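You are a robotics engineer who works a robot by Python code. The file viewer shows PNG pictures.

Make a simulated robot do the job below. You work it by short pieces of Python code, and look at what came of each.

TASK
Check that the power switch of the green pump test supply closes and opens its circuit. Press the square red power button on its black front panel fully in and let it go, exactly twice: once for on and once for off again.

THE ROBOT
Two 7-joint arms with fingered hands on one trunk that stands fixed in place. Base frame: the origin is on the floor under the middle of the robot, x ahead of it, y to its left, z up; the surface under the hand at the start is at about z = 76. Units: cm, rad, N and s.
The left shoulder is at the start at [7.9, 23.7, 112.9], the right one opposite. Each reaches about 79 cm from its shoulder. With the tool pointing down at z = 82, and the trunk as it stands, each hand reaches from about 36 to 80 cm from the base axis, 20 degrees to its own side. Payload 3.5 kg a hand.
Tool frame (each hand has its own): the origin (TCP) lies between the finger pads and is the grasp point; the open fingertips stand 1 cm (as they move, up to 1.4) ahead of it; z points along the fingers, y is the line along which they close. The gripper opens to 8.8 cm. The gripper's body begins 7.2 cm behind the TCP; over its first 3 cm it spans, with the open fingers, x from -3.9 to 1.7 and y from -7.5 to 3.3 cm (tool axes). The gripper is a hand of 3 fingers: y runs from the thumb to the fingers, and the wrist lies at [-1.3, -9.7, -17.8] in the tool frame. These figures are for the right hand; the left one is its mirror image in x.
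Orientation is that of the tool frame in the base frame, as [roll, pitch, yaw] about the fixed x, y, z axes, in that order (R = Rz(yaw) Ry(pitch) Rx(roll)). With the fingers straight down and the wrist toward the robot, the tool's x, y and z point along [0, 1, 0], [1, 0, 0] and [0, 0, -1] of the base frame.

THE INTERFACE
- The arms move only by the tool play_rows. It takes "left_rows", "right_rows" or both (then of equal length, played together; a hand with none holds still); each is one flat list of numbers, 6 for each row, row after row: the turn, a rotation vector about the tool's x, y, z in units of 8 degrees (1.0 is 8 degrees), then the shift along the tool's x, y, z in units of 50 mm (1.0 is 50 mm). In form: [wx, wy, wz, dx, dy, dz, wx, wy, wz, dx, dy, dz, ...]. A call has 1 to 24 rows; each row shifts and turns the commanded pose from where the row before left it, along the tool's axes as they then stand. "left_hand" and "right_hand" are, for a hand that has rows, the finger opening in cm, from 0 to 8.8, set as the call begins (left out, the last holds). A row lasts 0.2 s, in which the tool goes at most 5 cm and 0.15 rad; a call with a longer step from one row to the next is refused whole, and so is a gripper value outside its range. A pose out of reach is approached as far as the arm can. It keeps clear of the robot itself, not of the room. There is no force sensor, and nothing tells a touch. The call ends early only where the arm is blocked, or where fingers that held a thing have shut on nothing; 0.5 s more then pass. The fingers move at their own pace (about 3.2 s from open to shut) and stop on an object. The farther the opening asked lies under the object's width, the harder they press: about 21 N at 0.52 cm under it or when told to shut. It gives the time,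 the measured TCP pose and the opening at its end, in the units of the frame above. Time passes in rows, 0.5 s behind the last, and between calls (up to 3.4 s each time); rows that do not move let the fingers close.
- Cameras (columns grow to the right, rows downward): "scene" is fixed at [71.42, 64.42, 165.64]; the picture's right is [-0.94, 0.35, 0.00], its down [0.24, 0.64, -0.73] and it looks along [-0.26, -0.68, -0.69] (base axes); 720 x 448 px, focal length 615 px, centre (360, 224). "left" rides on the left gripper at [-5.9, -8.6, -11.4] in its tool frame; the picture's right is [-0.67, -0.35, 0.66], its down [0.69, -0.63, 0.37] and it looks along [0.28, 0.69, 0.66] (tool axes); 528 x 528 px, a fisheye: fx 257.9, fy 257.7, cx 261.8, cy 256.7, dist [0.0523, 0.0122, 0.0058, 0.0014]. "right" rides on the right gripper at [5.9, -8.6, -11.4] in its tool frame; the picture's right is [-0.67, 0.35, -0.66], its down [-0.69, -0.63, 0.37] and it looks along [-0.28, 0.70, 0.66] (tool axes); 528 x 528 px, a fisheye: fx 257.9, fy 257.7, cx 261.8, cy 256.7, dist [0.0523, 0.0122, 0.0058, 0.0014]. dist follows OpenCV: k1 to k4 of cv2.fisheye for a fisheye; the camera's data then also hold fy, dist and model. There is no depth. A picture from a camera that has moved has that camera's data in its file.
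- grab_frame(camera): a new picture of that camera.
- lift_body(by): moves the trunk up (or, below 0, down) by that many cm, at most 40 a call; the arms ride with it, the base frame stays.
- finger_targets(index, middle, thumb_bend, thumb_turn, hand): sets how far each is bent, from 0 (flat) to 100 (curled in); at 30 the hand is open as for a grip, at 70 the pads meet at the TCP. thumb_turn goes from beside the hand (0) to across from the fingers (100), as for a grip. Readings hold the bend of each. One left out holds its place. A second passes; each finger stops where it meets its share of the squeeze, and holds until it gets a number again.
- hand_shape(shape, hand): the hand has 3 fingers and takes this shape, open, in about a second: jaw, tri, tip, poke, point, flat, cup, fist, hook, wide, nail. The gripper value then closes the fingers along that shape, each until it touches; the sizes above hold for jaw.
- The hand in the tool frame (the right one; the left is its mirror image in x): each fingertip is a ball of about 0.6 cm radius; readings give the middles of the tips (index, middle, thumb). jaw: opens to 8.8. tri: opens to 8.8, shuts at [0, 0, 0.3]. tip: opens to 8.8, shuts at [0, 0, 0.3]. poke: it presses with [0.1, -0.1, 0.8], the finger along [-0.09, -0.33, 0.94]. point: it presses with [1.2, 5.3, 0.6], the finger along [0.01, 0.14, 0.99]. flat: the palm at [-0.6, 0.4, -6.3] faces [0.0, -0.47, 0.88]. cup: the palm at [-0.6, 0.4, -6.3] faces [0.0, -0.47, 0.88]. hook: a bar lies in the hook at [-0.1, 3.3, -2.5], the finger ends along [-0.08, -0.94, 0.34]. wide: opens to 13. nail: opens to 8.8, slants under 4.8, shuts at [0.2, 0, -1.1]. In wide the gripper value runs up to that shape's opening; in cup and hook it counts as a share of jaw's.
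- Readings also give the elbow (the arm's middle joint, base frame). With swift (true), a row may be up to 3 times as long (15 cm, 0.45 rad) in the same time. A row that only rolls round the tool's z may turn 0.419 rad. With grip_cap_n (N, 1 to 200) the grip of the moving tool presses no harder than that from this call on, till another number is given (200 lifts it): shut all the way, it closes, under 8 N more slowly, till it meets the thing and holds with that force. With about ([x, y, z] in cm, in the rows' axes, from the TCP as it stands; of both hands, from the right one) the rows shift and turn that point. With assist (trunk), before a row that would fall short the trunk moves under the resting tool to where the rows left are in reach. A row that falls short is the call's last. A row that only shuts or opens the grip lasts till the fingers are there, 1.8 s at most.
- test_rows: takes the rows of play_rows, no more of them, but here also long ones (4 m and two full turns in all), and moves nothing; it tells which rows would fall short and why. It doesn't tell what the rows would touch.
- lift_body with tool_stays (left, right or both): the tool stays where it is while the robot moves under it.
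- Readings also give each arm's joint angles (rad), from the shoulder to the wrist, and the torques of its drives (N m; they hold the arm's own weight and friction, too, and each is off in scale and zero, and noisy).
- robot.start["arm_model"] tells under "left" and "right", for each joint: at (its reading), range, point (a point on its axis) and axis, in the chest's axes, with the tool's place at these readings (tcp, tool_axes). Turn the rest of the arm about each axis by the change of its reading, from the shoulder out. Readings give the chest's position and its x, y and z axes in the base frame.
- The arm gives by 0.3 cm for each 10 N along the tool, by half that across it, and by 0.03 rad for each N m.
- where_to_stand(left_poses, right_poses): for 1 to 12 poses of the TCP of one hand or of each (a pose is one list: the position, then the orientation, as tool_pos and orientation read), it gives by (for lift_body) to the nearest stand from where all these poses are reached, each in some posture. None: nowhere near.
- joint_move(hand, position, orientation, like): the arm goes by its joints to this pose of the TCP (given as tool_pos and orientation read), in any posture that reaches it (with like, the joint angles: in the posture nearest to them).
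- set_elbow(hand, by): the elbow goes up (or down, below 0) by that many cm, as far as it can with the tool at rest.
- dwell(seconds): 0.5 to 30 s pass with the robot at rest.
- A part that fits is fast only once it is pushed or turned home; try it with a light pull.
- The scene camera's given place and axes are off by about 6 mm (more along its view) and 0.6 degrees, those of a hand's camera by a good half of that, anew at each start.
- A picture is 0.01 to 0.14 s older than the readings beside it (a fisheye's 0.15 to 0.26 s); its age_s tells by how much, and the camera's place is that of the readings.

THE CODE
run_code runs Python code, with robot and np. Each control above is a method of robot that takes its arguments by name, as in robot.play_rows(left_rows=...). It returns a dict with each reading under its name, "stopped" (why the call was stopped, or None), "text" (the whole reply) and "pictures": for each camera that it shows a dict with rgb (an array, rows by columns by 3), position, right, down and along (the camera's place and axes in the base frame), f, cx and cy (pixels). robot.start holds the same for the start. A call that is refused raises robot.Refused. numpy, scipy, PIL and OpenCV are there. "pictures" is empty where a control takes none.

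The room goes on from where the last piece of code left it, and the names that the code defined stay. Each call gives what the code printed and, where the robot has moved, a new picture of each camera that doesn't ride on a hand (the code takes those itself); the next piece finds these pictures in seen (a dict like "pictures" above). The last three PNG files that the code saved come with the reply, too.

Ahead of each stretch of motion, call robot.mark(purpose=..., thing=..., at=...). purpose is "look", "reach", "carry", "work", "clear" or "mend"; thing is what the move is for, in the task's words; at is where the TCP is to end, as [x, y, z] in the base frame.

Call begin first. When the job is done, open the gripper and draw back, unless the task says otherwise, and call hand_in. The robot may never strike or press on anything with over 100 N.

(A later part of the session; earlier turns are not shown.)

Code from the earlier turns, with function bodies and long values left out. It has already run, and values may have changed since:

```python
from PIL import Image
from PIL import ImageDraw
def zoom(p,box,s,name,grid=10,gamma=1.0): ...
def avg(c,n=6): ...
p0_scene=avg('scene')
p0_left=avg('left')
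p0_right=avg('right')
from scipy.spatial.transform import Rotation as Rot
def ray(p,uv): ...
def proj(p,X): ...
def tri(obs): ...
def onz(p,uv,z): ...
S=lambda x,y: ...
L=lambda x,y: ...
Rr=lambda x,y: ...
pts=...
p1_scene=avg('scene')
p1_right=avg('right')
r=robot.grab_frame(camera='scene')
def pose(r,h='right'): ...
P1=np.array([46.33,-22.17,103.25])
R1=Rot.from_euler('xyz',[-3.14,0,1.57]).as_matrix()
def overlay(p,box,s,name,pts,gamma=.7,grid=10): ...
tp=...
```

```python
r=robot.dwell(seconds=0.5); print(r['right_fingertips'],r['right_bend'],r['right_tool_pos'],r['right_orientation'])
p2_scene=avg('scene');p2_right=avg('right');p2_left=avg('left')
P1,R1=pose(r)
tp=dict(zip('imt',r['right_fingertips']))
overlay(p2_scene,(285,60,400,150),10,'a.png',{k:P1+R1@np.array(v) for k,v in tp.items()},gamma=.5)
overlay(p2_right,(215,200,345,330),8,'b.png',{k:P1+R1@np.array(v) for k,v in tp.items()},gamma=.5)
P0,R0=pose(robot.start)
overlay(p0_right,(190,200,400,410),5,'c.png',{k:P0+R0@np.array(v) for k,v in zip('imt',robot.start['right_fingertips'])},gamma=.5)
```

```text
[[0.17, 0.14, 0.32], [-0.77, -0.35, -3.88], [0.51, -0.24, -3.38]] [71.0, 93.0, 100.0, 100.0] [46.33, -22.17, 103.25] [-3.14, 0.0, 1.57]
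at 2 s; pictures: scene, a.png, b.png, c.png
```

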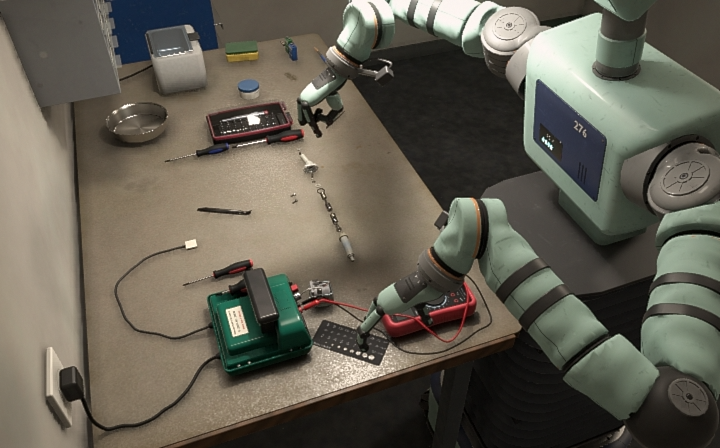

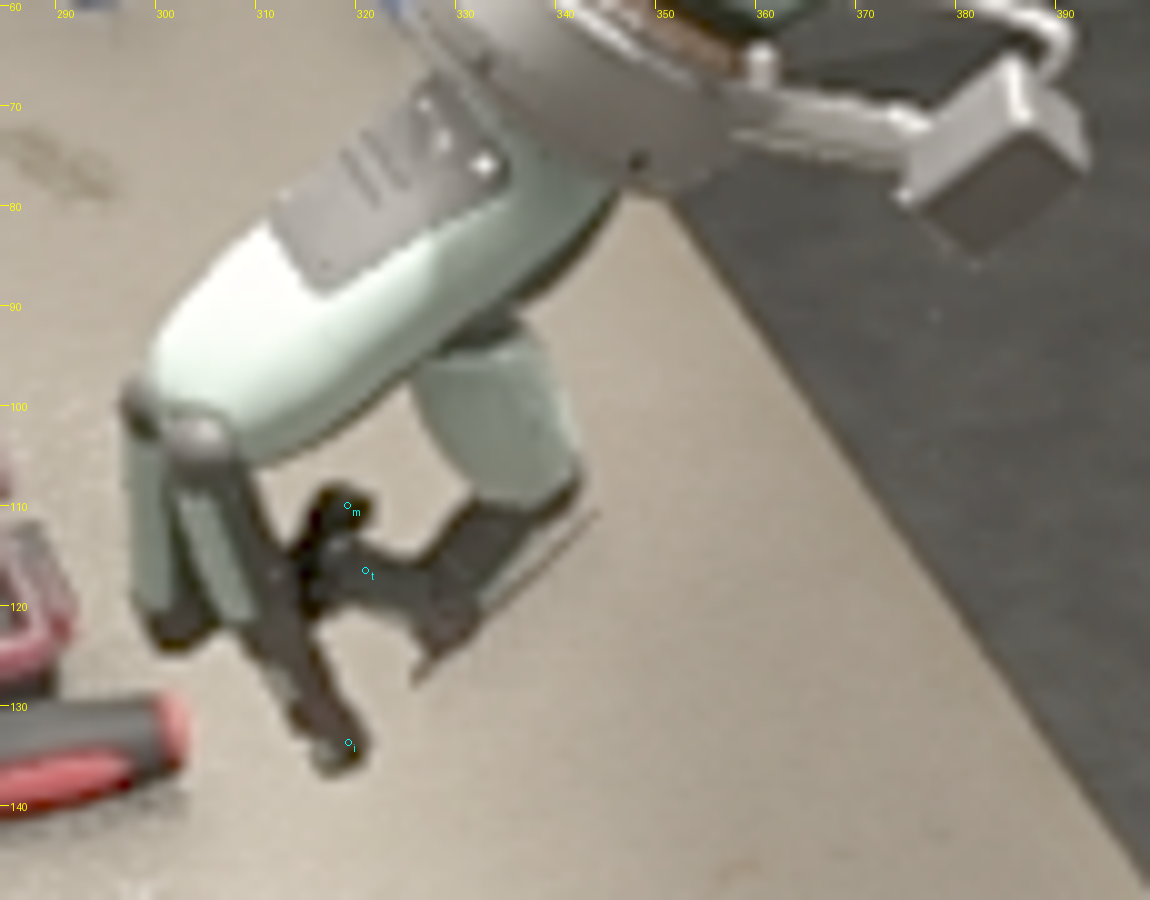

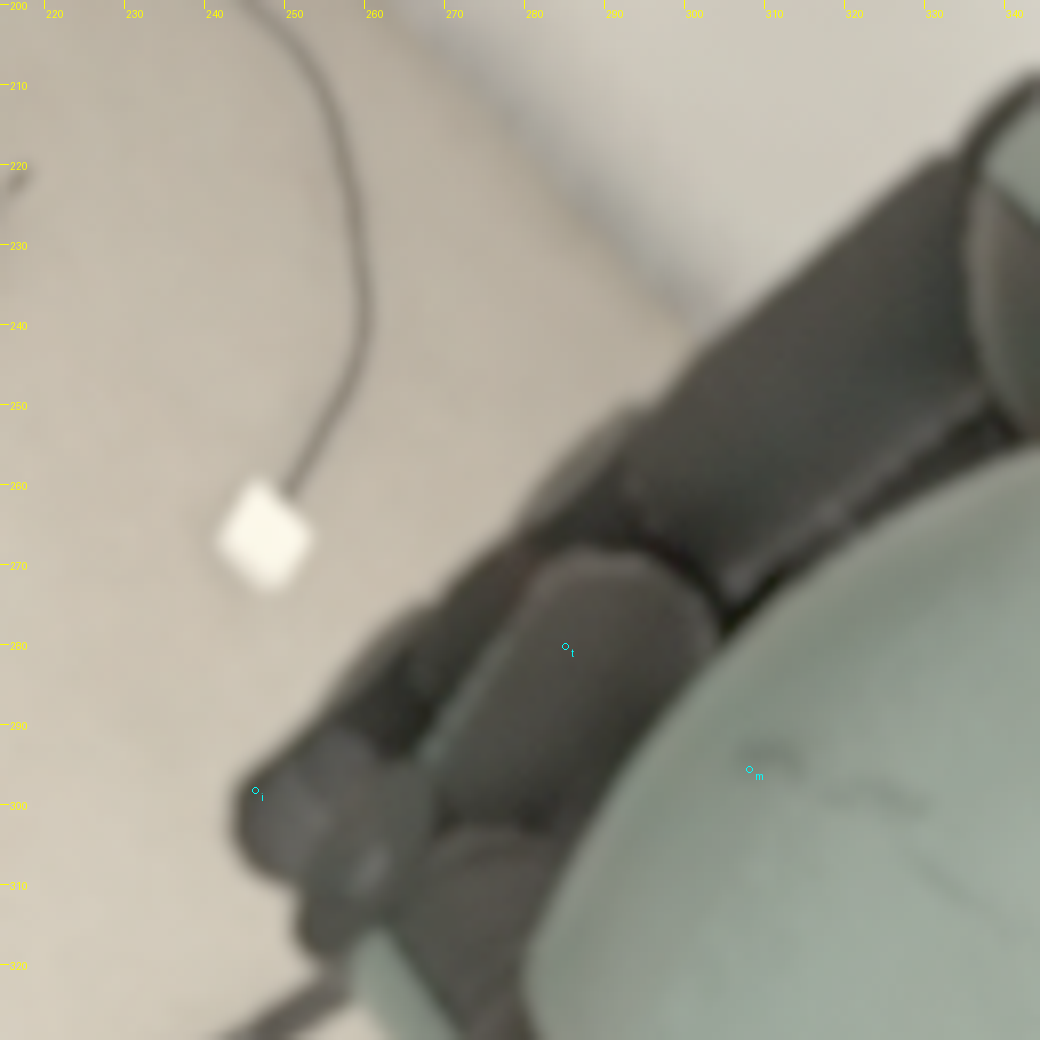

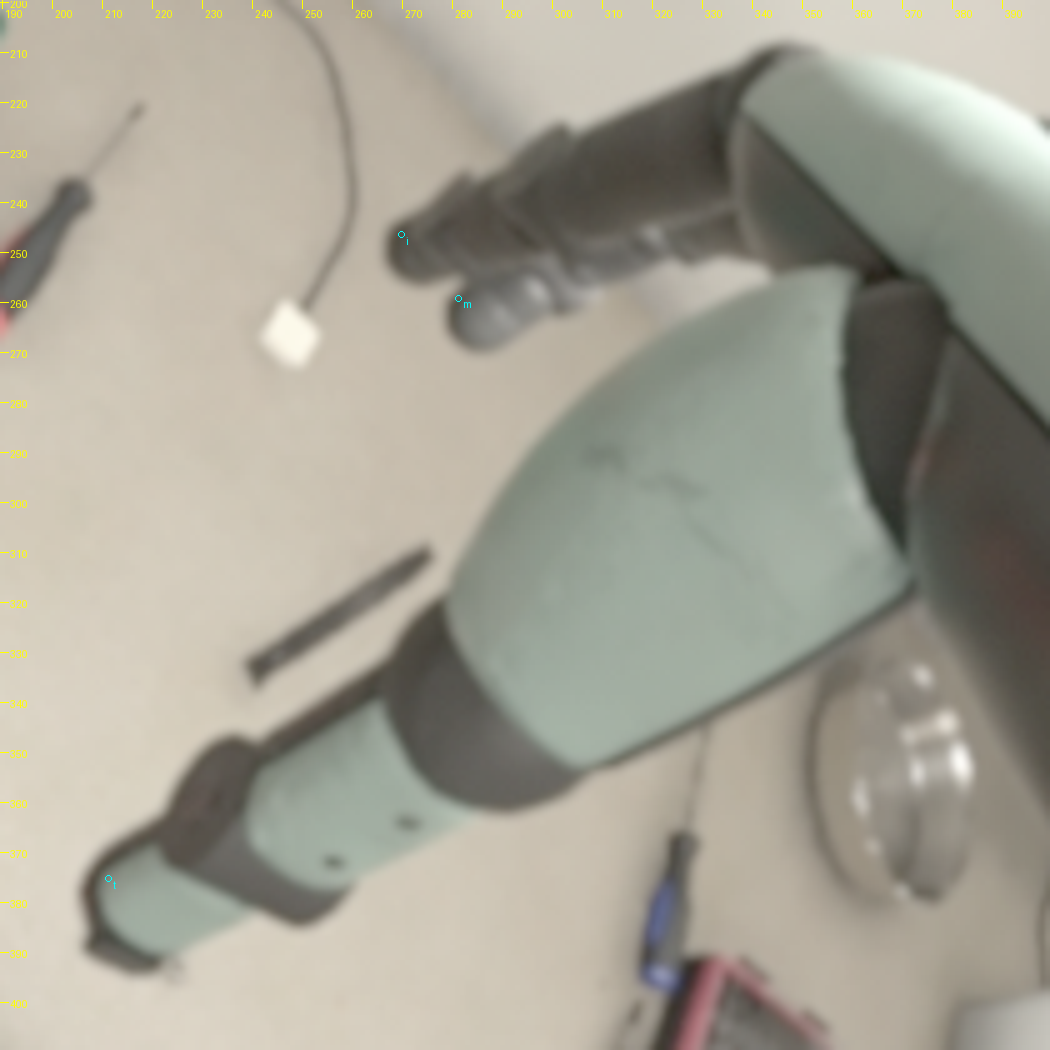

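```python
PL,RL=pose(robot.start,'left')
lt={k:PL+RL@np.array(v) for k,v in zip('imt',robot.start['left_fingertips'])}
def sheet(p,centres,name,s=10,h=16,marks={}):
    n=len(centres); cols=4; W=2*h*s
    out=Image.new('RGB',(cols*W,((n+cols-1)//cols)*W))
    for i,(u,v) in enumerate(centres):
        overlay(p,(u-h,v-h,u+h,v+h),s,'/tmp/t.png',marks,gamma=.7,grid=5)
        out.paste(Image.open('/tmp/t.png'),((i%cols)*W,(i//cols)*W))
    out.save(name)
cS=[(191,244),(249,263),(323,320),(312,341),(379,364),(390,340),(371,341),(424,322),(70,383),(184,285),(52,352),(68,424)]
cL=[(459,43),(479,82),(463,195),(420,202),(426,301),(479,300),(245,252),(310,378),(238,101),(413,72),(258,99),(213,101)]
cR=[(247,267),(188,263),(69,225),(69,194),(165,100),(207,72),(218,221),(231,70),(195,72),(278,256),(252,302),(218,380)]
sheet(p0_scene,cS,'a.png',marks=lt); sheet(p0_left,cL,'b.png',marks=lt); sheet(p0_right,cR,'c.png')
```

```text
at 2 s; pictures: b.png, t.png, c.png
```

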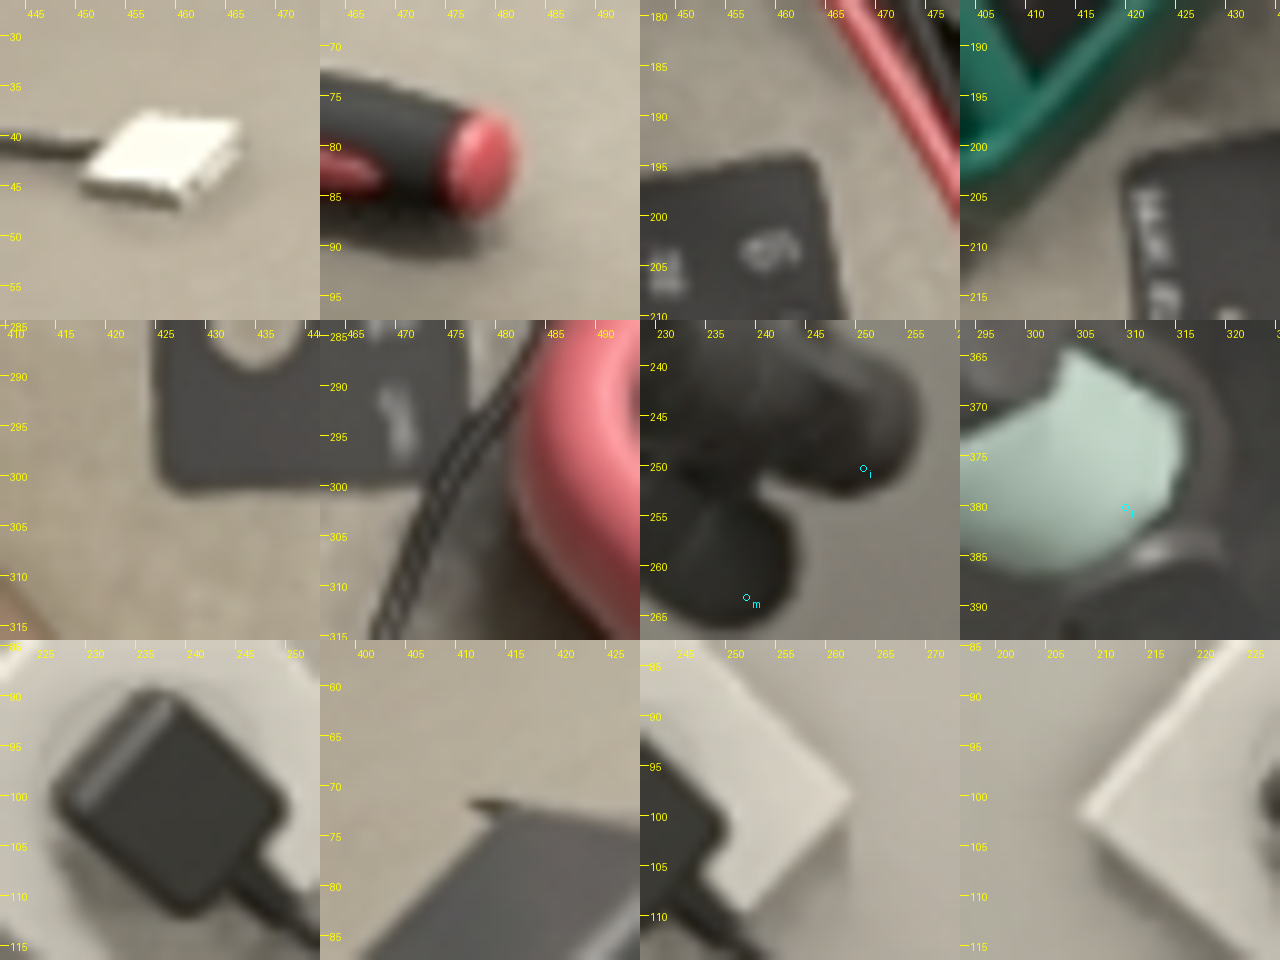

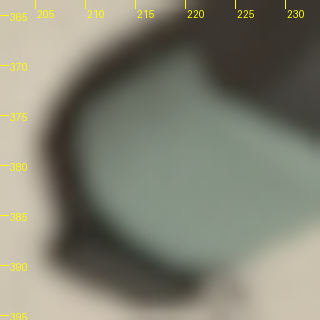

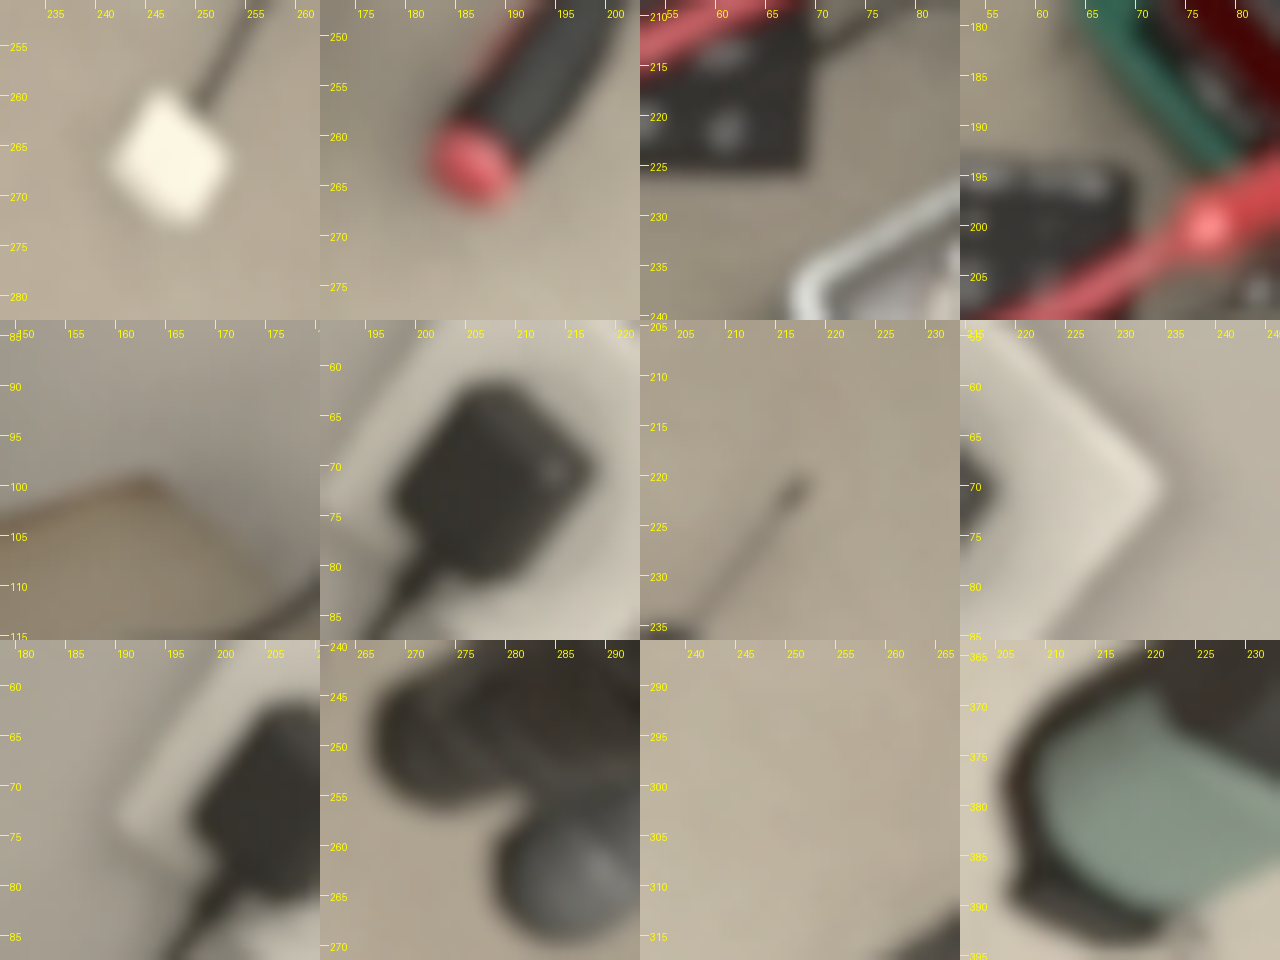

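View /workdir/runs/start0/a.png

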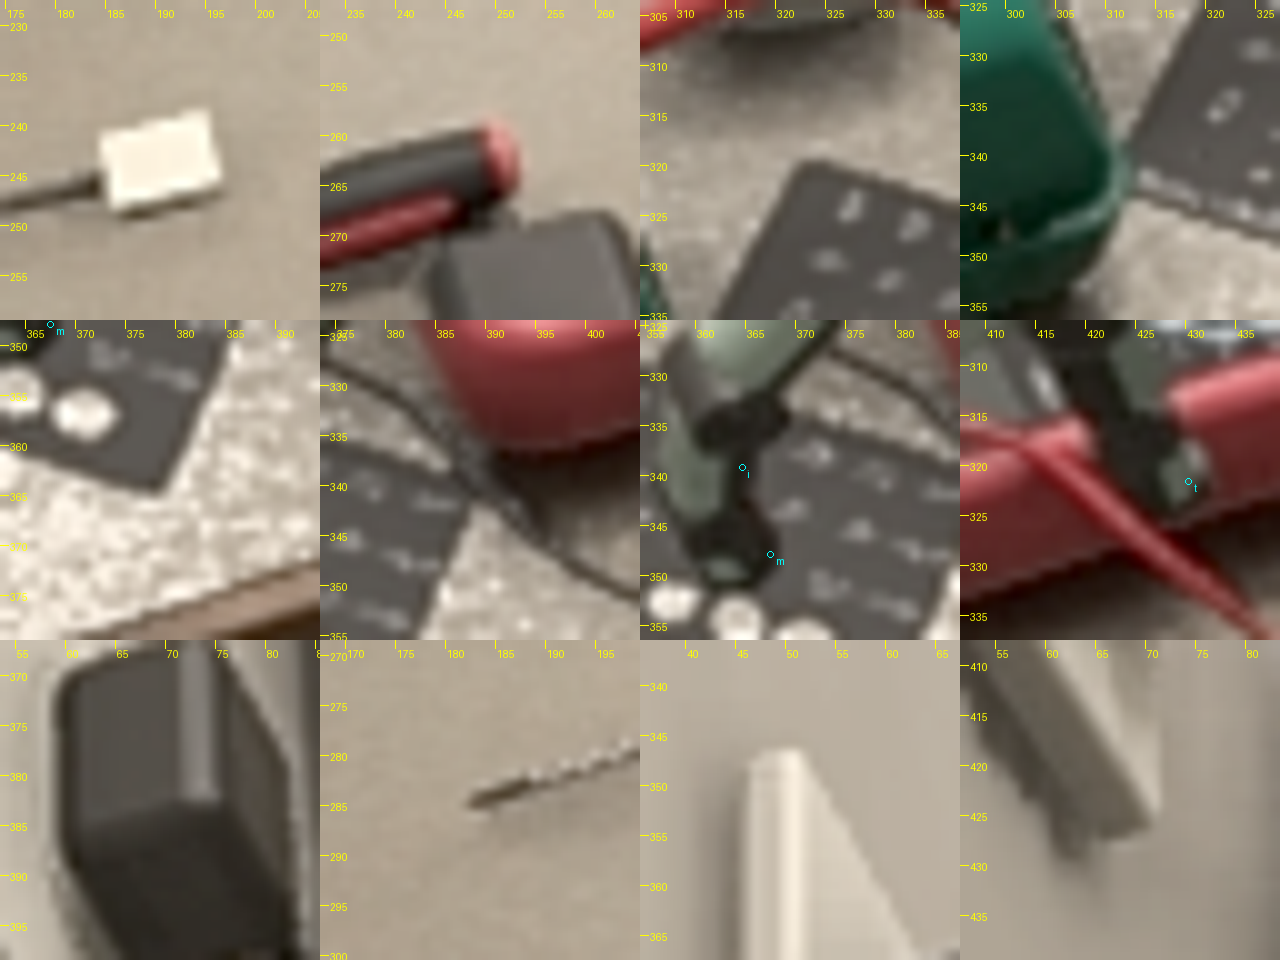

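```python
from scipy.optimize import least_squares
for p,c in [(p0_scene,0),(p2_scene,0),(p0_left,1),(p2_left,1),(p0_right,2),(p2_right,2)]: p['id']=c
s_,l_,r_=p0_scene,p0_left,p0_right
free={'conn':[(s_,(190.4,243.5)),(l_,(457.8,40.7)),(r_,(247.4,266.2))],
'cap':[(s_,(249.5,262.7)),(l_,(477.6,81.8)),(r_,(185.7,263))],
'gA':[(s_,(321.8,319)),(l_,(463.8,193.2)),(r_,(68.5,225.8))],
'gB':[(l_,(419.2,201.5)),(r_,(70.2,194.4))],
'gC':[(s_,(378.7,365.2)),(l_,(425.3,301.8))],
'stip':[(s_,(182.3,285)),(l_,(411.3,71.8)),(r_,(218.2,220))],
'sock':[(s_,(51,346.5)),(l_,(235.5,72.5)),(r_,(234.5,70))],
'tcorner':[(l_,(263.5,161)),(r_,(163.5,98.7))]}
for k in ['screw','pTR','pTL','pBL','plugend','plugbase','knob','coilA','coilB']: free[k]=pts[k]
ft0=[P0+R0@np.array(v) for v in robot.start['right_fingertips']]
tip=np.array(r['right_fingertips'][0])
fixed=[(l_,(249,245.5),lt['i'],1.5),(l_,(235.5,258.7),lt['m'],1.5),(s_,(363.7,347),lt['m'],1.2),(s_,(427.5,321),lt['t'],1.5),
(r_,(273.7,249.3),ft0[0],1.2),(r_,(286,262.5),ft0[1],1.2),(p2_right,(252,302),P1+R1@tip,1.),(p2_scene,(318,133.8),P1+R1@tip,.8)]
def corr(p,C):
    c=C[p['id']]; A=np.array([p['right'],p['down'],p['along']]).T
    q=dict(p); q['position']=p['position']+A@c[:3]; B=A@Rot.from_rotvec(c[3:]).as_matrix()
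    q['right'],q['down'],q['along']=B.T; return q
def bundle():
    keys=list(free); X0=np.array([tri(free[k])[0] for k in keys])
    sig=np.array([[.45,.45,.8,.007,.007,.007],[.25]*3+[.005]*3,[.25]*3+[.005]*3])
    def res(x):
        C=x[:18].reshape(3,6);X=x[18:].reshape(-1,3); o=[(C/sig).ravel()]
        for k,Xk in zip(keys,X):
            for p,uv in free[k]: o.append((proj(corr(p,C),Xk)-uv)/.6)
        for p,uv,Xk,s in fixed: o.append((proj(corr(p,C),Xk)-uv)/s)
        zs=np.array([X[keys.index(k)][2] for k in ['gA','gB','gC','tcorner']])-[.1,.1,.1,0]; o.append((zs-zs.mean())/.1)
        return np.concatenate(o)
    s=least_squares(res,np.r_[np.zeros(18),X0.ravel()],loss='soft_l1')
    return s.x[:18].reshape(3,6),dict(zip(keys,s.x[18:].reshape(-1,3))),s
C,X,sol=bundle(); print(C,sol.cost)
for k in X: print(k,X[k],[np.round(proj(corr(p,C),X[k])-uv,1) for p,uv in free[k]])
print([np.round(proj(corr(p,C),Xk)-uv,1) for p,uv,Xk,s in fixed])
ctri=lambda o:tri([(corr(p,C),uv) for p,uv in o])
n=np.cross(X['pTL']-X['pTR'],X['pBL']-X['pTL']);print(n/np.linalg.norm(n)); n=X['plugend']-X['plugbase'];print(n/np.linalg.norm(n))
zoom(p0_scene,(282,276,306,300),36,'a.png',grid=2)
zoom(p0_right,(99,206,131,238),28,'b.png',grid=2)
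```

```text
[[ 0.316  0.392 -0.277  0.004  0.    -0.004]
 [ 0.243  0.288  0.082 -0.002 -0.004  0.007]
 [-0.286 -0.205 -0.065  0.001 -0.002  0.   ]] 12.46661913435404
conn [ 72.256 -30.504  76.694] [array([-0.1, -0.3]), array([0.1, 0.4]), array([ 0.1, -0.2])]
cap [ 62.191 -20.368  77.25 ] [array([0.3, 0.1]), array([-0.1,  0.1]), array([0.3, 0. ])]
gA [52.844 -3.039 76.181] [array([ 0.7, -0.2]), array([-0.3,  0.3]), array([1.1, 0.2])]
gB [56.613  1.21  76.154] [array([0.3, 0.1]), array([ 0.2, -0.3])]
gC [46.883  9.76  76.148] [array([ 0.1, -0.1]), array([-0.1, -0.1])]
stip [ 75.531 -19.748  76.673] [array([-0.1, -0.3]), array([-0.2,  0.1]), array([-0.2,  0.2])]
sock [93.629  2.033 94.052] [array([0.1, 0.2]), array([-0.1, -0.2]), array([0. , 0.1])]
tcorner [92.519 12.1   76.058] [array([ 0., -0.]), array([-0., -0.])]
screw [ 56.696 -10.057  80.124] [array([ 0.1, -0.1]), array([-0.3, -0.1]), array([-0.1,  0.3])]
pTR [57.314 -9.237 82.2  ] [array([0.2, 0.1]), array([ 0.1, -0.2])]
pTL [57.479  1.832 81.946] [array([0.3, 0.2]), array([ 0.3, -0.4])]
pBL [56.668  1.904 78.851] [array([-0.1, -0.1]), array([-0.1,  0.2])]
plugend [53.863 -2.71  81.935] [array([-0.1,  0.3]), array([ 0. , -0.3]), array([-0.3,  0.1])]
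plugbase [56.952 -2.639 81.115] [array([-0.2,  0.3]), array([-0.1, -0.5]), array([-0.8,  0.2])]
knob [56.453 -5.977 80.804] [array([0.2, 0.5]), array([ 0.2, -0.2]), array([ 0.1, -0.1])]
coilA [50.153 -5.468 79.672] [array([-0.3, -0.2]), array([0.1, 0.2]), array([-0.1, -0.1])]
coilB [49.459 -9.709 78.198] [array([-0.9, -0.2]), array([0. , 0.1]), array([-0.3,  0.1])]
[array([-0.7,  0.3]), array([1.3, 0.3]), array([0.9, 0.1]), array([-0.1,  0.3]), array([0.5, 0.3]), array([-0.5, -0.3]), array([-0.1, -0.2]), array([-0.1,  0.1])]
[-0.967  0.02   0.254]
[-0.966 -0.022  0.257]
at 2 s; pictures: a.png, b.png
```

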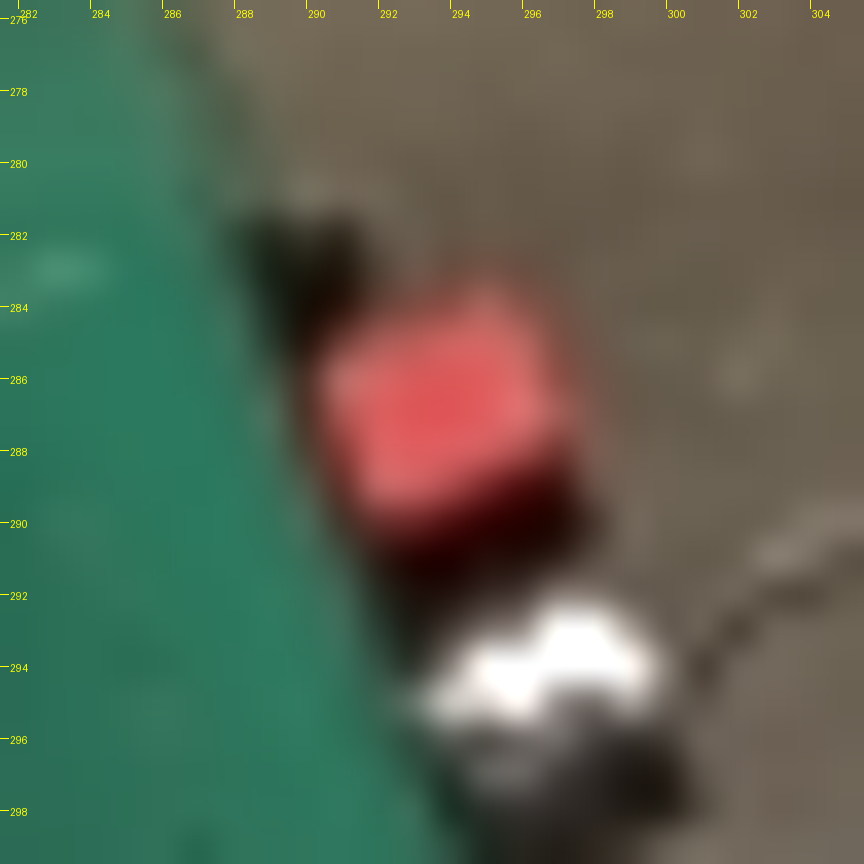

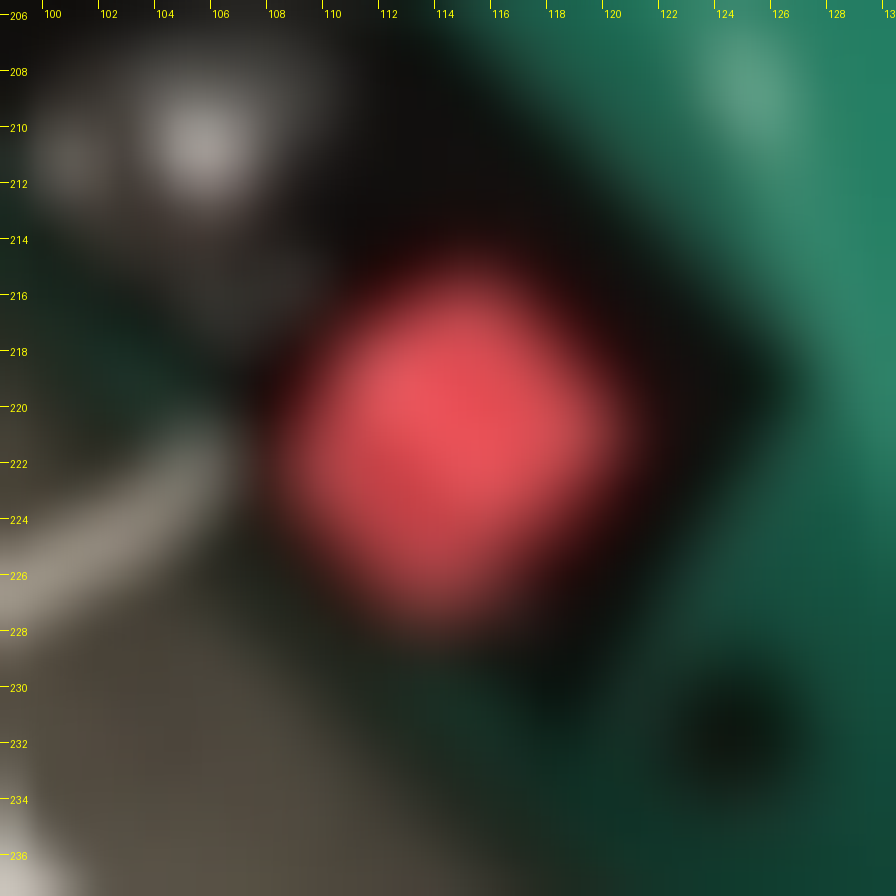

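```python
bo=[(l_,(1,1,0),(460.5,130.5)),(l_,(-1,1,0),(465.3,124.7)),(l_,(-1,-1,0),(468,131)),(l_,(1,-1,0),(462.7,136.7)),(l_,(1,1,1),(454,129.3)),(l_,(-1,1,1),(459.3,123)),
(s_,(-1,1,0),(295.6,283.2)),(s_,(1,1,0),(297,287.7)),(s_,(-1,1,1),(290,285.5)),(s_,(1,1,1),(291.7,290.2)),(s_,(1,-1,0),(298.3,290.7)),
(r_,(1,1,1),(115.3,214.7)),(r_,(-1,1,1),(121.3,220.7)),(r_,(1,-1,0),(107.8,222.5)),(r_,(-1,-1,0),(113.7,228.3))]
def frame(yaw,el):
    n=np.array([-np.cos(el)*np.cos(yaw),-np.cos(el)*np.sin(yaw),np.sin(el)]); a=np.array([-np.sin(yaw),np.cos(yaw),0]); u=np.cross(a,n); return n,a,u
def bc(x,c):
    n,a,u=frame(x[3],x[4]); return x[:3]+a*c[0]*x[5]/2+u*c[1]*x[6]/2-n*c[2]*x[7]
s=least_squares(lambda x:np.r_[np.concatenate([(proj(corr(p,C),bc(x,c))-uv)/.5 for p,c,uv in bo]),x[3]/.02,(x[4]-.26)/.03],[56,-8,81,0,.26,1,1,1])
B=s.x;print(B,s.cost); F=B[:3]; N,A,U=frame(B[3],B[4]); print(N,A,U)
for k,o in {'wireend':[S(430,415),L(555,437),Rr(415,540)],'wiremid':[S(525,345),L(680,420),Rr(330,590)],'term':[S(660,352),L(775,510),Rr(240,640)],'cC':pts['coilC'],'cD':pts['coilD']}.items():
    X[k]=ctri(o)[0]; print(k,X[k])
# red lead: intersect scene rays with left-camera curve
def curve_tri(pa,uvs,pb,poly):
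    poly=np.array(poly,float); t=np.linspace(0,len(poly)-1,200); pl=np.c_[np.interp(t,range(len(poly)),poly[:,0]),np.interp(t,range(len(poly)),poly[:,1])]
    out=[]
    for uv in uvs:
        rs=[ctri([(pa,uv),(pb,q)]) for q in pl]; b=min(rs,key=lambda z:np.linalg.norm(z[1])); out.append(b[0]); print(uv,b[0],np.linalg.norm(b[1]))
    return np.array(out)
red=curve_tri(s_,[(322,299),(335,302),(350,306),(366,310),(400,315),(412,316)],l_,[(452,163),(460,168),(472,187),(484,208),(495,240),(505,270),(514,297),(518,320),(514,345)])
for uv in [(382,316),(394,327),(476,303),(465,281)]: print('meter',onz(corr(s_,C),uv,80))
for uv in [(352,260),(342,234),(320,190),(301,152)]: print('parts',onz(corr(s_,C),uv,77))
```

```text
[55.906 -8.072 80.792 -0.001  0.246  1.148  0.98   1.045] 4.616531254122837
[-0.97   0.001  0.243] [0.001 1.    0.   ] [ 0.243 -0.     0.97 ]
wireend [55.826 -6.967 79.764]
wiremid [53.867 -7.181 80.615]
term [52.016 -6.726 80.286]
cC [54.108 -6.109 79.479]
cD [ 53.011 -10.271  79.031]
(322, 299) [52.9   -2.319 82.578] 0.03959966104939844
(335, 302) [50.665 -1.968 81.24 ] 0.10818511478969832
(350, 306) [48.202 -1.046 80.161] 0.26115193098192585
(366, 310) [45.756  0.539 79.817] 0.19291506426831828
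(400, 315) [40.518  3.671 79.786] 0.14849828270947307
(412, 316) [38.86   5.019 80.381] 0.017821750690796348
meter [43.651  2.921 80.   ]
meter [42.606  5.864 80.   ]
meter [26.767  6.049 80.   ]
meter [26.165  0.679 80.   ]
parts [ 43.009 -14.311  77.   ]
parts [ 42.42  -21.995  77.   ]
parts [ 42.36  -37.068  77.   ]
parts [ 42.299 -52.197  77.   ]
at 2 s; pictures: none, as the robot has not moved
```

```python
wire=curve_tri(s_,[(300.8,294),(303,291),(306,289),(309,287.8),(313,287.4)],l_,[(458,144),(463,142),(468,141),(472,141.5),(477,144),(481,148),(486,153)])
ft=np.array([-.09,-.33,.94]);ft/=np.linalg.norm(ft)
def orient(yaw,pitch,roll):
    yaw,pitch,roll=np.radians([yaw,pitch,roll])
    f=np.array([np.cos(pitch)*np.cos(yaw),np.cos(pitch)*np.sin(yaw),-np.sin(pitch)])
    lx=np.array([-np.sin(yaw),np.cos(yaw),0]); lx=Rot.from_rotvec(f*roll).apply(lx)
    tx=np.array([1,0,0])-ft*ft[0]; tx/=np.linalg.norm(tx)
    return np.c_[lx,np.cross(f,lx),f]@np.c_[tx,np.cross(ft,tx),ft].T
hand={'mPIP':[-1.1,2.3,-1.9],'tIP':[.1,-1.9,-2.8],'tMCP':[0,-3.5,-5.2],'iMCP':[.8,2.6,-6.3],'cam':[6.3,-9.5,-12.3],'wrist':[-1.3,-9.7,-17.8]}
def rows_between(poses):
    out=[]
    for (Pa,Ra),(Pb,Rb) in zip(poses[:-1],poses[1:]):
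        out+=list(Rot.from_matrix(Ra.T@Rb).as_rotvec()/np.radians(8))+list(Ra.T@(Pb-Pa)/5)
    return [float(v) for v in out]
def path(Pa,Ra,Pb,Rb,n,via=None,rot_end=1.):
    w=Rot.from_matrix(Ra.T@Rb).as_rotvec(); ps=[]
    for i in range(n+1):
        t=i/n; s=t*t*(3-2*t); tr=min(1,t/rot_end); sr=tr*tr*(3-2*tr)
        P=Pa+(Pb-Pa)*s if via is None else (1-s)**2*Pa+2*s*(1-s)*via+s*s*Pb
        ps.append((P,Ra@Rot.from_rotvec(w*sr).as_matrix()))
    return ps
am=robot.start['arm_model']['right']; cp=np.array(r['chest position']); ca=np.array(r['chest axes']).T
def fk(q):
    Rm=np.eye(3);t=np.zeros(3);js=[]
    for i in range(7):
        p=np.array(am['point'][i]);a=np.array(am['axis'][i]); js.append(cp+ca@(Rm@p+t))
        Ri=Rot.from_rotvec(a/np.linalg.norm(a)*(q[i]-am['at'][i])).as_matrix()
        t=t+Rm@(p-Ri@p); Rm=Rm@Ri
    return cp+ca@(Rm@np.array(am['tcp'])+t),ca@Rm@np.array(am['tool_axes']).T,js
def track(ps,q):
    q=np.array(q)
    for P,R in ps:
        q0=q.copy()
        q=least_squares(lambda x:np.r_[fk(x)[0]-P,30*Rot.from_matrix(fk(x)[1].T@R).as_rotvec(),.3*(x-q0)],q).x
    return q
for ypr in [(0,45,-90),(5,45,-75),(0,48,-70),(10,48,-70),(0,40,-90)]:
    R=orient(*ypr); P=F+N*.6-R@tip
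    print(ypr,'turn',np.degrees(Rot.from_matrix(R1.T@R).magnitude()).round(),'push in tool',R.T@-N)
    print('  ',{k:(P+R@np.array(v)).round(1).tolist() for k,v in hand.items()})
    Pp=P+N*2.5; ps=path(P1,R1,Pp,R,22,via=Pp+np.array([-5,-1,6]))
    q=track(ps[::2],r['right_joint angles']);print('  q',q,fk(q)[2][3])
    print('  ',robot.test_rows(right_rows=rows_between(ps))['text'])
```

```text
(300.8, 294) [55.582 -6.818 80.059] 0.02949826392465037
(303, 291) [54.693 -8.742 78.428] 0.02736422899453817
(306, 289) [54.464 -7.156 80.619] 0.027556392927286046
(309, 287.8) [54.041 -6.533 81.452] 0.027496813826141327
(313, 287.4) [53.633 -5.198 82.838] 0.027421201758922487
(0, 45, -90) turn 104.0 push in tool [-0.589 -0.268  0.762]
   {'mPIP': [54.5, -6.8, 83.9], 'tIP': [53.9, -11.0, 82.7], 'tMCP': [52.9, -13.3, 84.1], 'iMCP': [50.3, -7.9, 86.0], 'cam': [45.0, -21.3, 83.7], 'wrist': [47.6, -23.4, 92.5]}
  q [ 1.278  1.041 -1.598  1.744  0.366  0.155  0.042] [ 30.574 -43.108 107.98 ]
   every row is in reach
right fingertips at the last pose, as now bent (base frame): [[52.8, -8.3, 81.7], [51.1, -10.1, 85.2], [50.3, -9.8, 84.1]]
(5, 45, -75) turn 98.0 push in tool [-0.591 -0.22   0.776]
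   {'mPIP': [54.6, -7.3, 84.1], 'tIP': [53.6, -11.2, 82.2], 'tMCP': [52.4, -13.6, 83.1], 'iMCP': [50.3, -8.4, 86.0], 'cam': [43.8, -20.6, 81.4], 'wrist': [46.1, -24.4, 89.6]}
  q [ 0.927  1.002 -1.21   1.731 -0.035  0.175  0.335] [ 26.347 -44.565 101.057]
   every row is in reach
right fingertips at the last pose, as now bent (base frame): [[52.8, -8.3, 81.6], [50.9, -10.5, 84.9], [50.2, -10.0, 83.8]]
(0, 48, -70) turn 88.0 push in tool [-0.597 -0.079  0.798]
   {'mPIP': [54.9, -7.4, 84.2], 'tIP': [53.3, -10.9, 82.1], 'tMCP': [51.7, -13.2, 83.0], 'iMCP': [50.6, -8.0, 86.2], 'cam': [42.1, -18.7, 81.4], 'wrist': [44.2, -23.4, 89.3]}
  q [ 0.8    0.963 -1.074  1.796 -0.147 -0.007  0.564] [ 24.433 -44.585  98.429]
   every row is in reach
right fingertips at the last pose, as now bent (base frame): [[52.7, -8.2, 81.7], [50.7, -10.4, 84.9], [50.1, -9.7, 83.8]]
(10, 48, -70) turn 97.0 push in tool [-0.643 -0.227  0.731]
   {'mPIP': [54.8, -7.4, 84.2], 'tIP': [53.8, -11.3, 82.1], 'tMCP': [52.6, -13.8, 83.0], 'iMCP': [50.7, -8.8, 86.2], 'cam': [44.1, -20.9, 81.4], 'wrist': [47.0, -25.1, 89.3]}
  q [ 0.953  1.001 -1.24   1.684  0.012  0.278  0.319] [ 26.791 -44.383 101.462]
   every row is in reach
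right fingertips at the last pose, as now bent (base frame): [[52.7, -8.3, 81.6], [51.1, -10.7, 84.8], [50.4, -10.2, 83.8]]
(0, 40, -90) turn 106.0 push in tool [-0.516 -0.284  0.808]
   {'mPIP': [54.2, -6.8, 83.8], 'tIP': [53.8, -11.0, 82.6], 'tMCP': [52.6, -13.3, 83.9], 'iMCP': [49.9, -7.9, 85.5], 'cam': [44.8, -21.3, 82.8], 'wrist': [46.6, -23.4, 91.8]}
  q [ 1.153  1.042 -1.458  1.768  0.175  0.102  0.112] [ 29.158 -43.931 105.62 ]
   every row is in reach
right fingertips at the last pose, as now bent (base frame): [[52.8, -8.3, 81.6], [50.8, -10.1, 85.1], [50.1, -9.8, 83.8]]
at 2 s; pictures: scene
```

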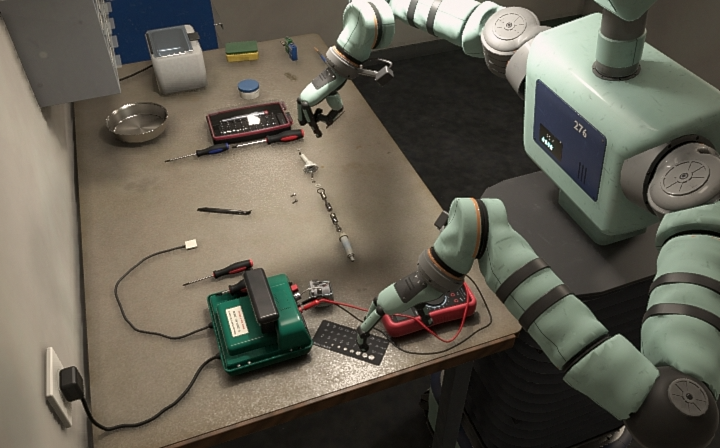

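```python
wire=curve_tri(s_,[(300.8,294),(303,291),(306,289),(309,287.8),(313,287.4)],r_,[(108,221),(102,225),(96,228.3),(90,231),(84,235)])
for ypr in [(-8,44,-85),(-12,44,-85),(-15,42,-88),(-18,42,-90),(-12,45,-78)]:
    R=orient(*ypr); P=F+N*.6-R@tip
    print(ypr,'turn',np.degrees(Rot.from_matrix(R1.T@R).magnitude()).round(),'push in tool',R.T@-N)
    print('  ',{k:(P+R@np.array(v)).round(1).tolist() for k,v in hand.items()})
    Pp=P+N*2.5; ps=path(P1,R1,Pp,R,22,via=Pp+np.array([-5,-1,6]))
    q=track(ps[::2],r['right_joint angles']);print('  q',q,fk(q)[2][3])
```

```text
(300.8, 294) [55.525 -7.102 79.726] 0.05235490621604605
(303, 291) [55.04  -7.217 80.235] 0.037410742923265995
(306, 289) [54.446 -7.236 80.527] 0.031009929803232916
(309, 287.8) [53.883 -7.193 80.678] 0.03102851122129437
(313, 287.4) [53.173 -7.033 80.677] 0.03095791187094524
(-8, 44, -85) turn 94.0 push in tool [-0.554 -0.103  0.826]
   {'mPIP': [54.7, -6.8, 84.0], 'tIP': [53.3, -10.8, 82.5], 'tMCP': [51.8, -12.9, 83.7], 'iMCP': [50.3, -7.2, 85.9], 'cam': [42.5, -19.2, 82.7], 'wrist': [44.4, -22.2, 91.4]}
  q [ 0.983  1.016 -1.267  1.845  0.079 -0.135  0.378] [ 27.113 -44.486 102.228]
(-12, 44, -85) turn 91.0 push in tool [-0.54  -0.038  0.841]
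   {'mPIP': [54.8, -6.8, 84.0], 'tIP': [53.1, -10.6, 82.5], 'tMCP': [51.5, -12.7, 83.7], 'iMCP': [50.4, -6.9, 85.9], 'cam': [41.8, -18.2, 82.7], 'wrist': [43.4, -21.4, 91.4]}
  q [ 0.951  1.002 -1.238  1.879  0.023 -0.25   0.49 ] [ 26.752 -44.409 101.443]
(-15, 42, -88) turn 91.0 push in tool [-0.513 -0.02   0.858]
   {'mPIP': [54.7, -6.6, 83.9], 'tIP': [53.0, -10.5, 82.6], 'tMCP': [51.3, -12.5, 83.9], 'iMCP': [50.3, -6.6, 85.7], 'cam': [41.6, -17.9, 82.8], 'wrist': [43.0, -20.7, 91.7]}
  q [ 0.972  1.    -1.264  1.903  0.023 -0.331  0.506] [ 27.121 -44.224 101.739]
(-18, 42, -90) turn 90.0 push in tool [-0.511  0.015  0.859]
   {'mPIP': [54.8, -6.5, 83.9], 'tIP': [53.0, -10.4, 82.6], 'tMCP': [51.2, -12.3, 84.0], 'iMCP': [50.4, -6.3, 85.7], 'cam': [41.3, -17.5, 83.2], 'wrist': [42.7, -20.0, 92.1]}
  q [ 0.994  0.996 -1.283  1.92   0.068 -0.404  0.516] [ 27.522 -43.998 102.041]
(-12, 45, -78) turn 86.0 push in tool [-0.52   0.019  0.854]
   {'mPIP': [54.9, -7.0, 84.1], 'tIP': [52.9, -10.6, 82.3], 'tMCP': [51.1, -12.5, 83.3], 'iMCP': [50.5, -6.9, 86.0], 'cam': [41.0, -17.2, 81.8], 'wrist': [42.3, -21.2, 90.2]}
  q [ 0.85   0.97  -1.154  1.89  -0.201 -0.303  0.732] [ 25.27  -44.404  99.215]
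at 2 s; pictures: none, as the robot has not moved
```

```python
Rg=orient(-12,44,-87)
Pc=F+N*.6-Rg@tip
Pp=Pc+N*2.0+U*.25
ps=path(P1,R1,Pp,Rg,22,via=Pp+np.array([-4,-1,5]),rot_end=.85)
rows=rows_between(ps); a=np.array(rows).reshape(-1,6); print(np.linalg.norm(a[:,:3],axis=1).max()*np.radians(8),np.linalg.norm(a[:,3:],axis=1).max()*5)
print('min cam z',min((P+R@np.array(hand['cam']))[2] for P,R in ps))
t=robot.test_rows(right_rows=rows)['text'];print(t)
assert 'every row is in reach' in t
robot.mark(purpose="reach",thing="square red power button",at=[float(v) for v in Pp])
r=robot.play_rows(right_rows=rows); print(r['text'])
Pcmd=Pp.copy()
def look(r,tag):
    P,R=pose(r); T=P+R@np.array(r['right_fingertips'][0])
    print('tip',T,'rel (N,A,U)',np.array([N,A,U])@(T-F),'tcp err',P-Pcmd,'rot err',Rot.from_matrix(Rg.T@R).as_rotvec())
    o={}
    for i,c in enumerate(['scene','left','right']):
        o[c]=avg(c,4);o[c]['id']=i
    m={'T':T,'F':F}
    overlay(corr(o['scene'],C),(265,250,345,320),12,'a.png',m)
    overlay(corr(o['left'],C),(390,80,528,200),8,'b.png',m)
    overlay(corr(o['right'],C),(150,210,330,390),6,'c.png',m)
    o['T']=T;o['r']=r;shots[tag]=o
shots={}
look(r,'pre')
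```

```text
0.12890342135219388 2.0474162059515546
min cam z 83.75607714953324
every row is in reach
right fingertips at the last pose, as now bent (base frame): [[53.3, -8.3, 81.8], [51.1, -9.7, 85.2], [50.5, -9.3, 84.1]]
clock: 7.4
left_tool_pos: [47.77, 16.96, 95.16]
left_orientation: [-3.141, 0.0, 1.57]
left_opening: 8.74
left_shape: jaw
left_bend: [30.0, 30.0, 30.0, 97.0]
left_fingertips: [[-0.49, 4.88, 0.16], [0.92, 5.0, 0.3], [-0.02, -5.01, 0.17]]
left_joint angles: [1.122, 1.08, -0.798, 2.253, 1.504, -1.96, 1.906]
left_joint torques: [10.89, 5.01, 5.47, 0.31, -0.21, -0.12, 0.1]
left_elbow: [28.6, 44.99, 107.73]
right_tool_pos: [53.3, -8.49, 82.07]
right_orientation: [2.75, 0.71, 2.864]
right_opening: 0.0
right_shape: poke
right_bend: [71.0, 93.0, 100.0, 100.0]
right_fingertips: [[0.23, 0.01, 0.25], [-0.84, -0.32, -3.95], [0.51, -0.24, -3.38]]
right_joint angles: [0.941, 1.005, -1.194, 1.878, 0.321, -0.236, 0.166]
right_joint torques: [9.2, 5.47, 4.99, 1.79, -0.1, 0.29, 0.04]
right_elbow: [26.64, -44.43, 101.53]
right joints allow a turn about the tool's z of: [1.396, -1.396]
trunk travel left (down, up): [-20.5, 25.0]
chest position: [2.33, -0.01, 112.64]
chest axes: [[0.9858, 0.0, -0.1681], [0.0, 1.0, 0.0], [0.1681, 0.0, 0.9858]]
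tip [53.303 -8.382 81.748] rel (N,A,U) [ 2.757 -0.312  0.295] tcp err [-0.047 -0.187  0.108] rot err [-0.005  0.002  0.   ]
at 7 s; pictures: scene, a.png, b.png, c.png
```

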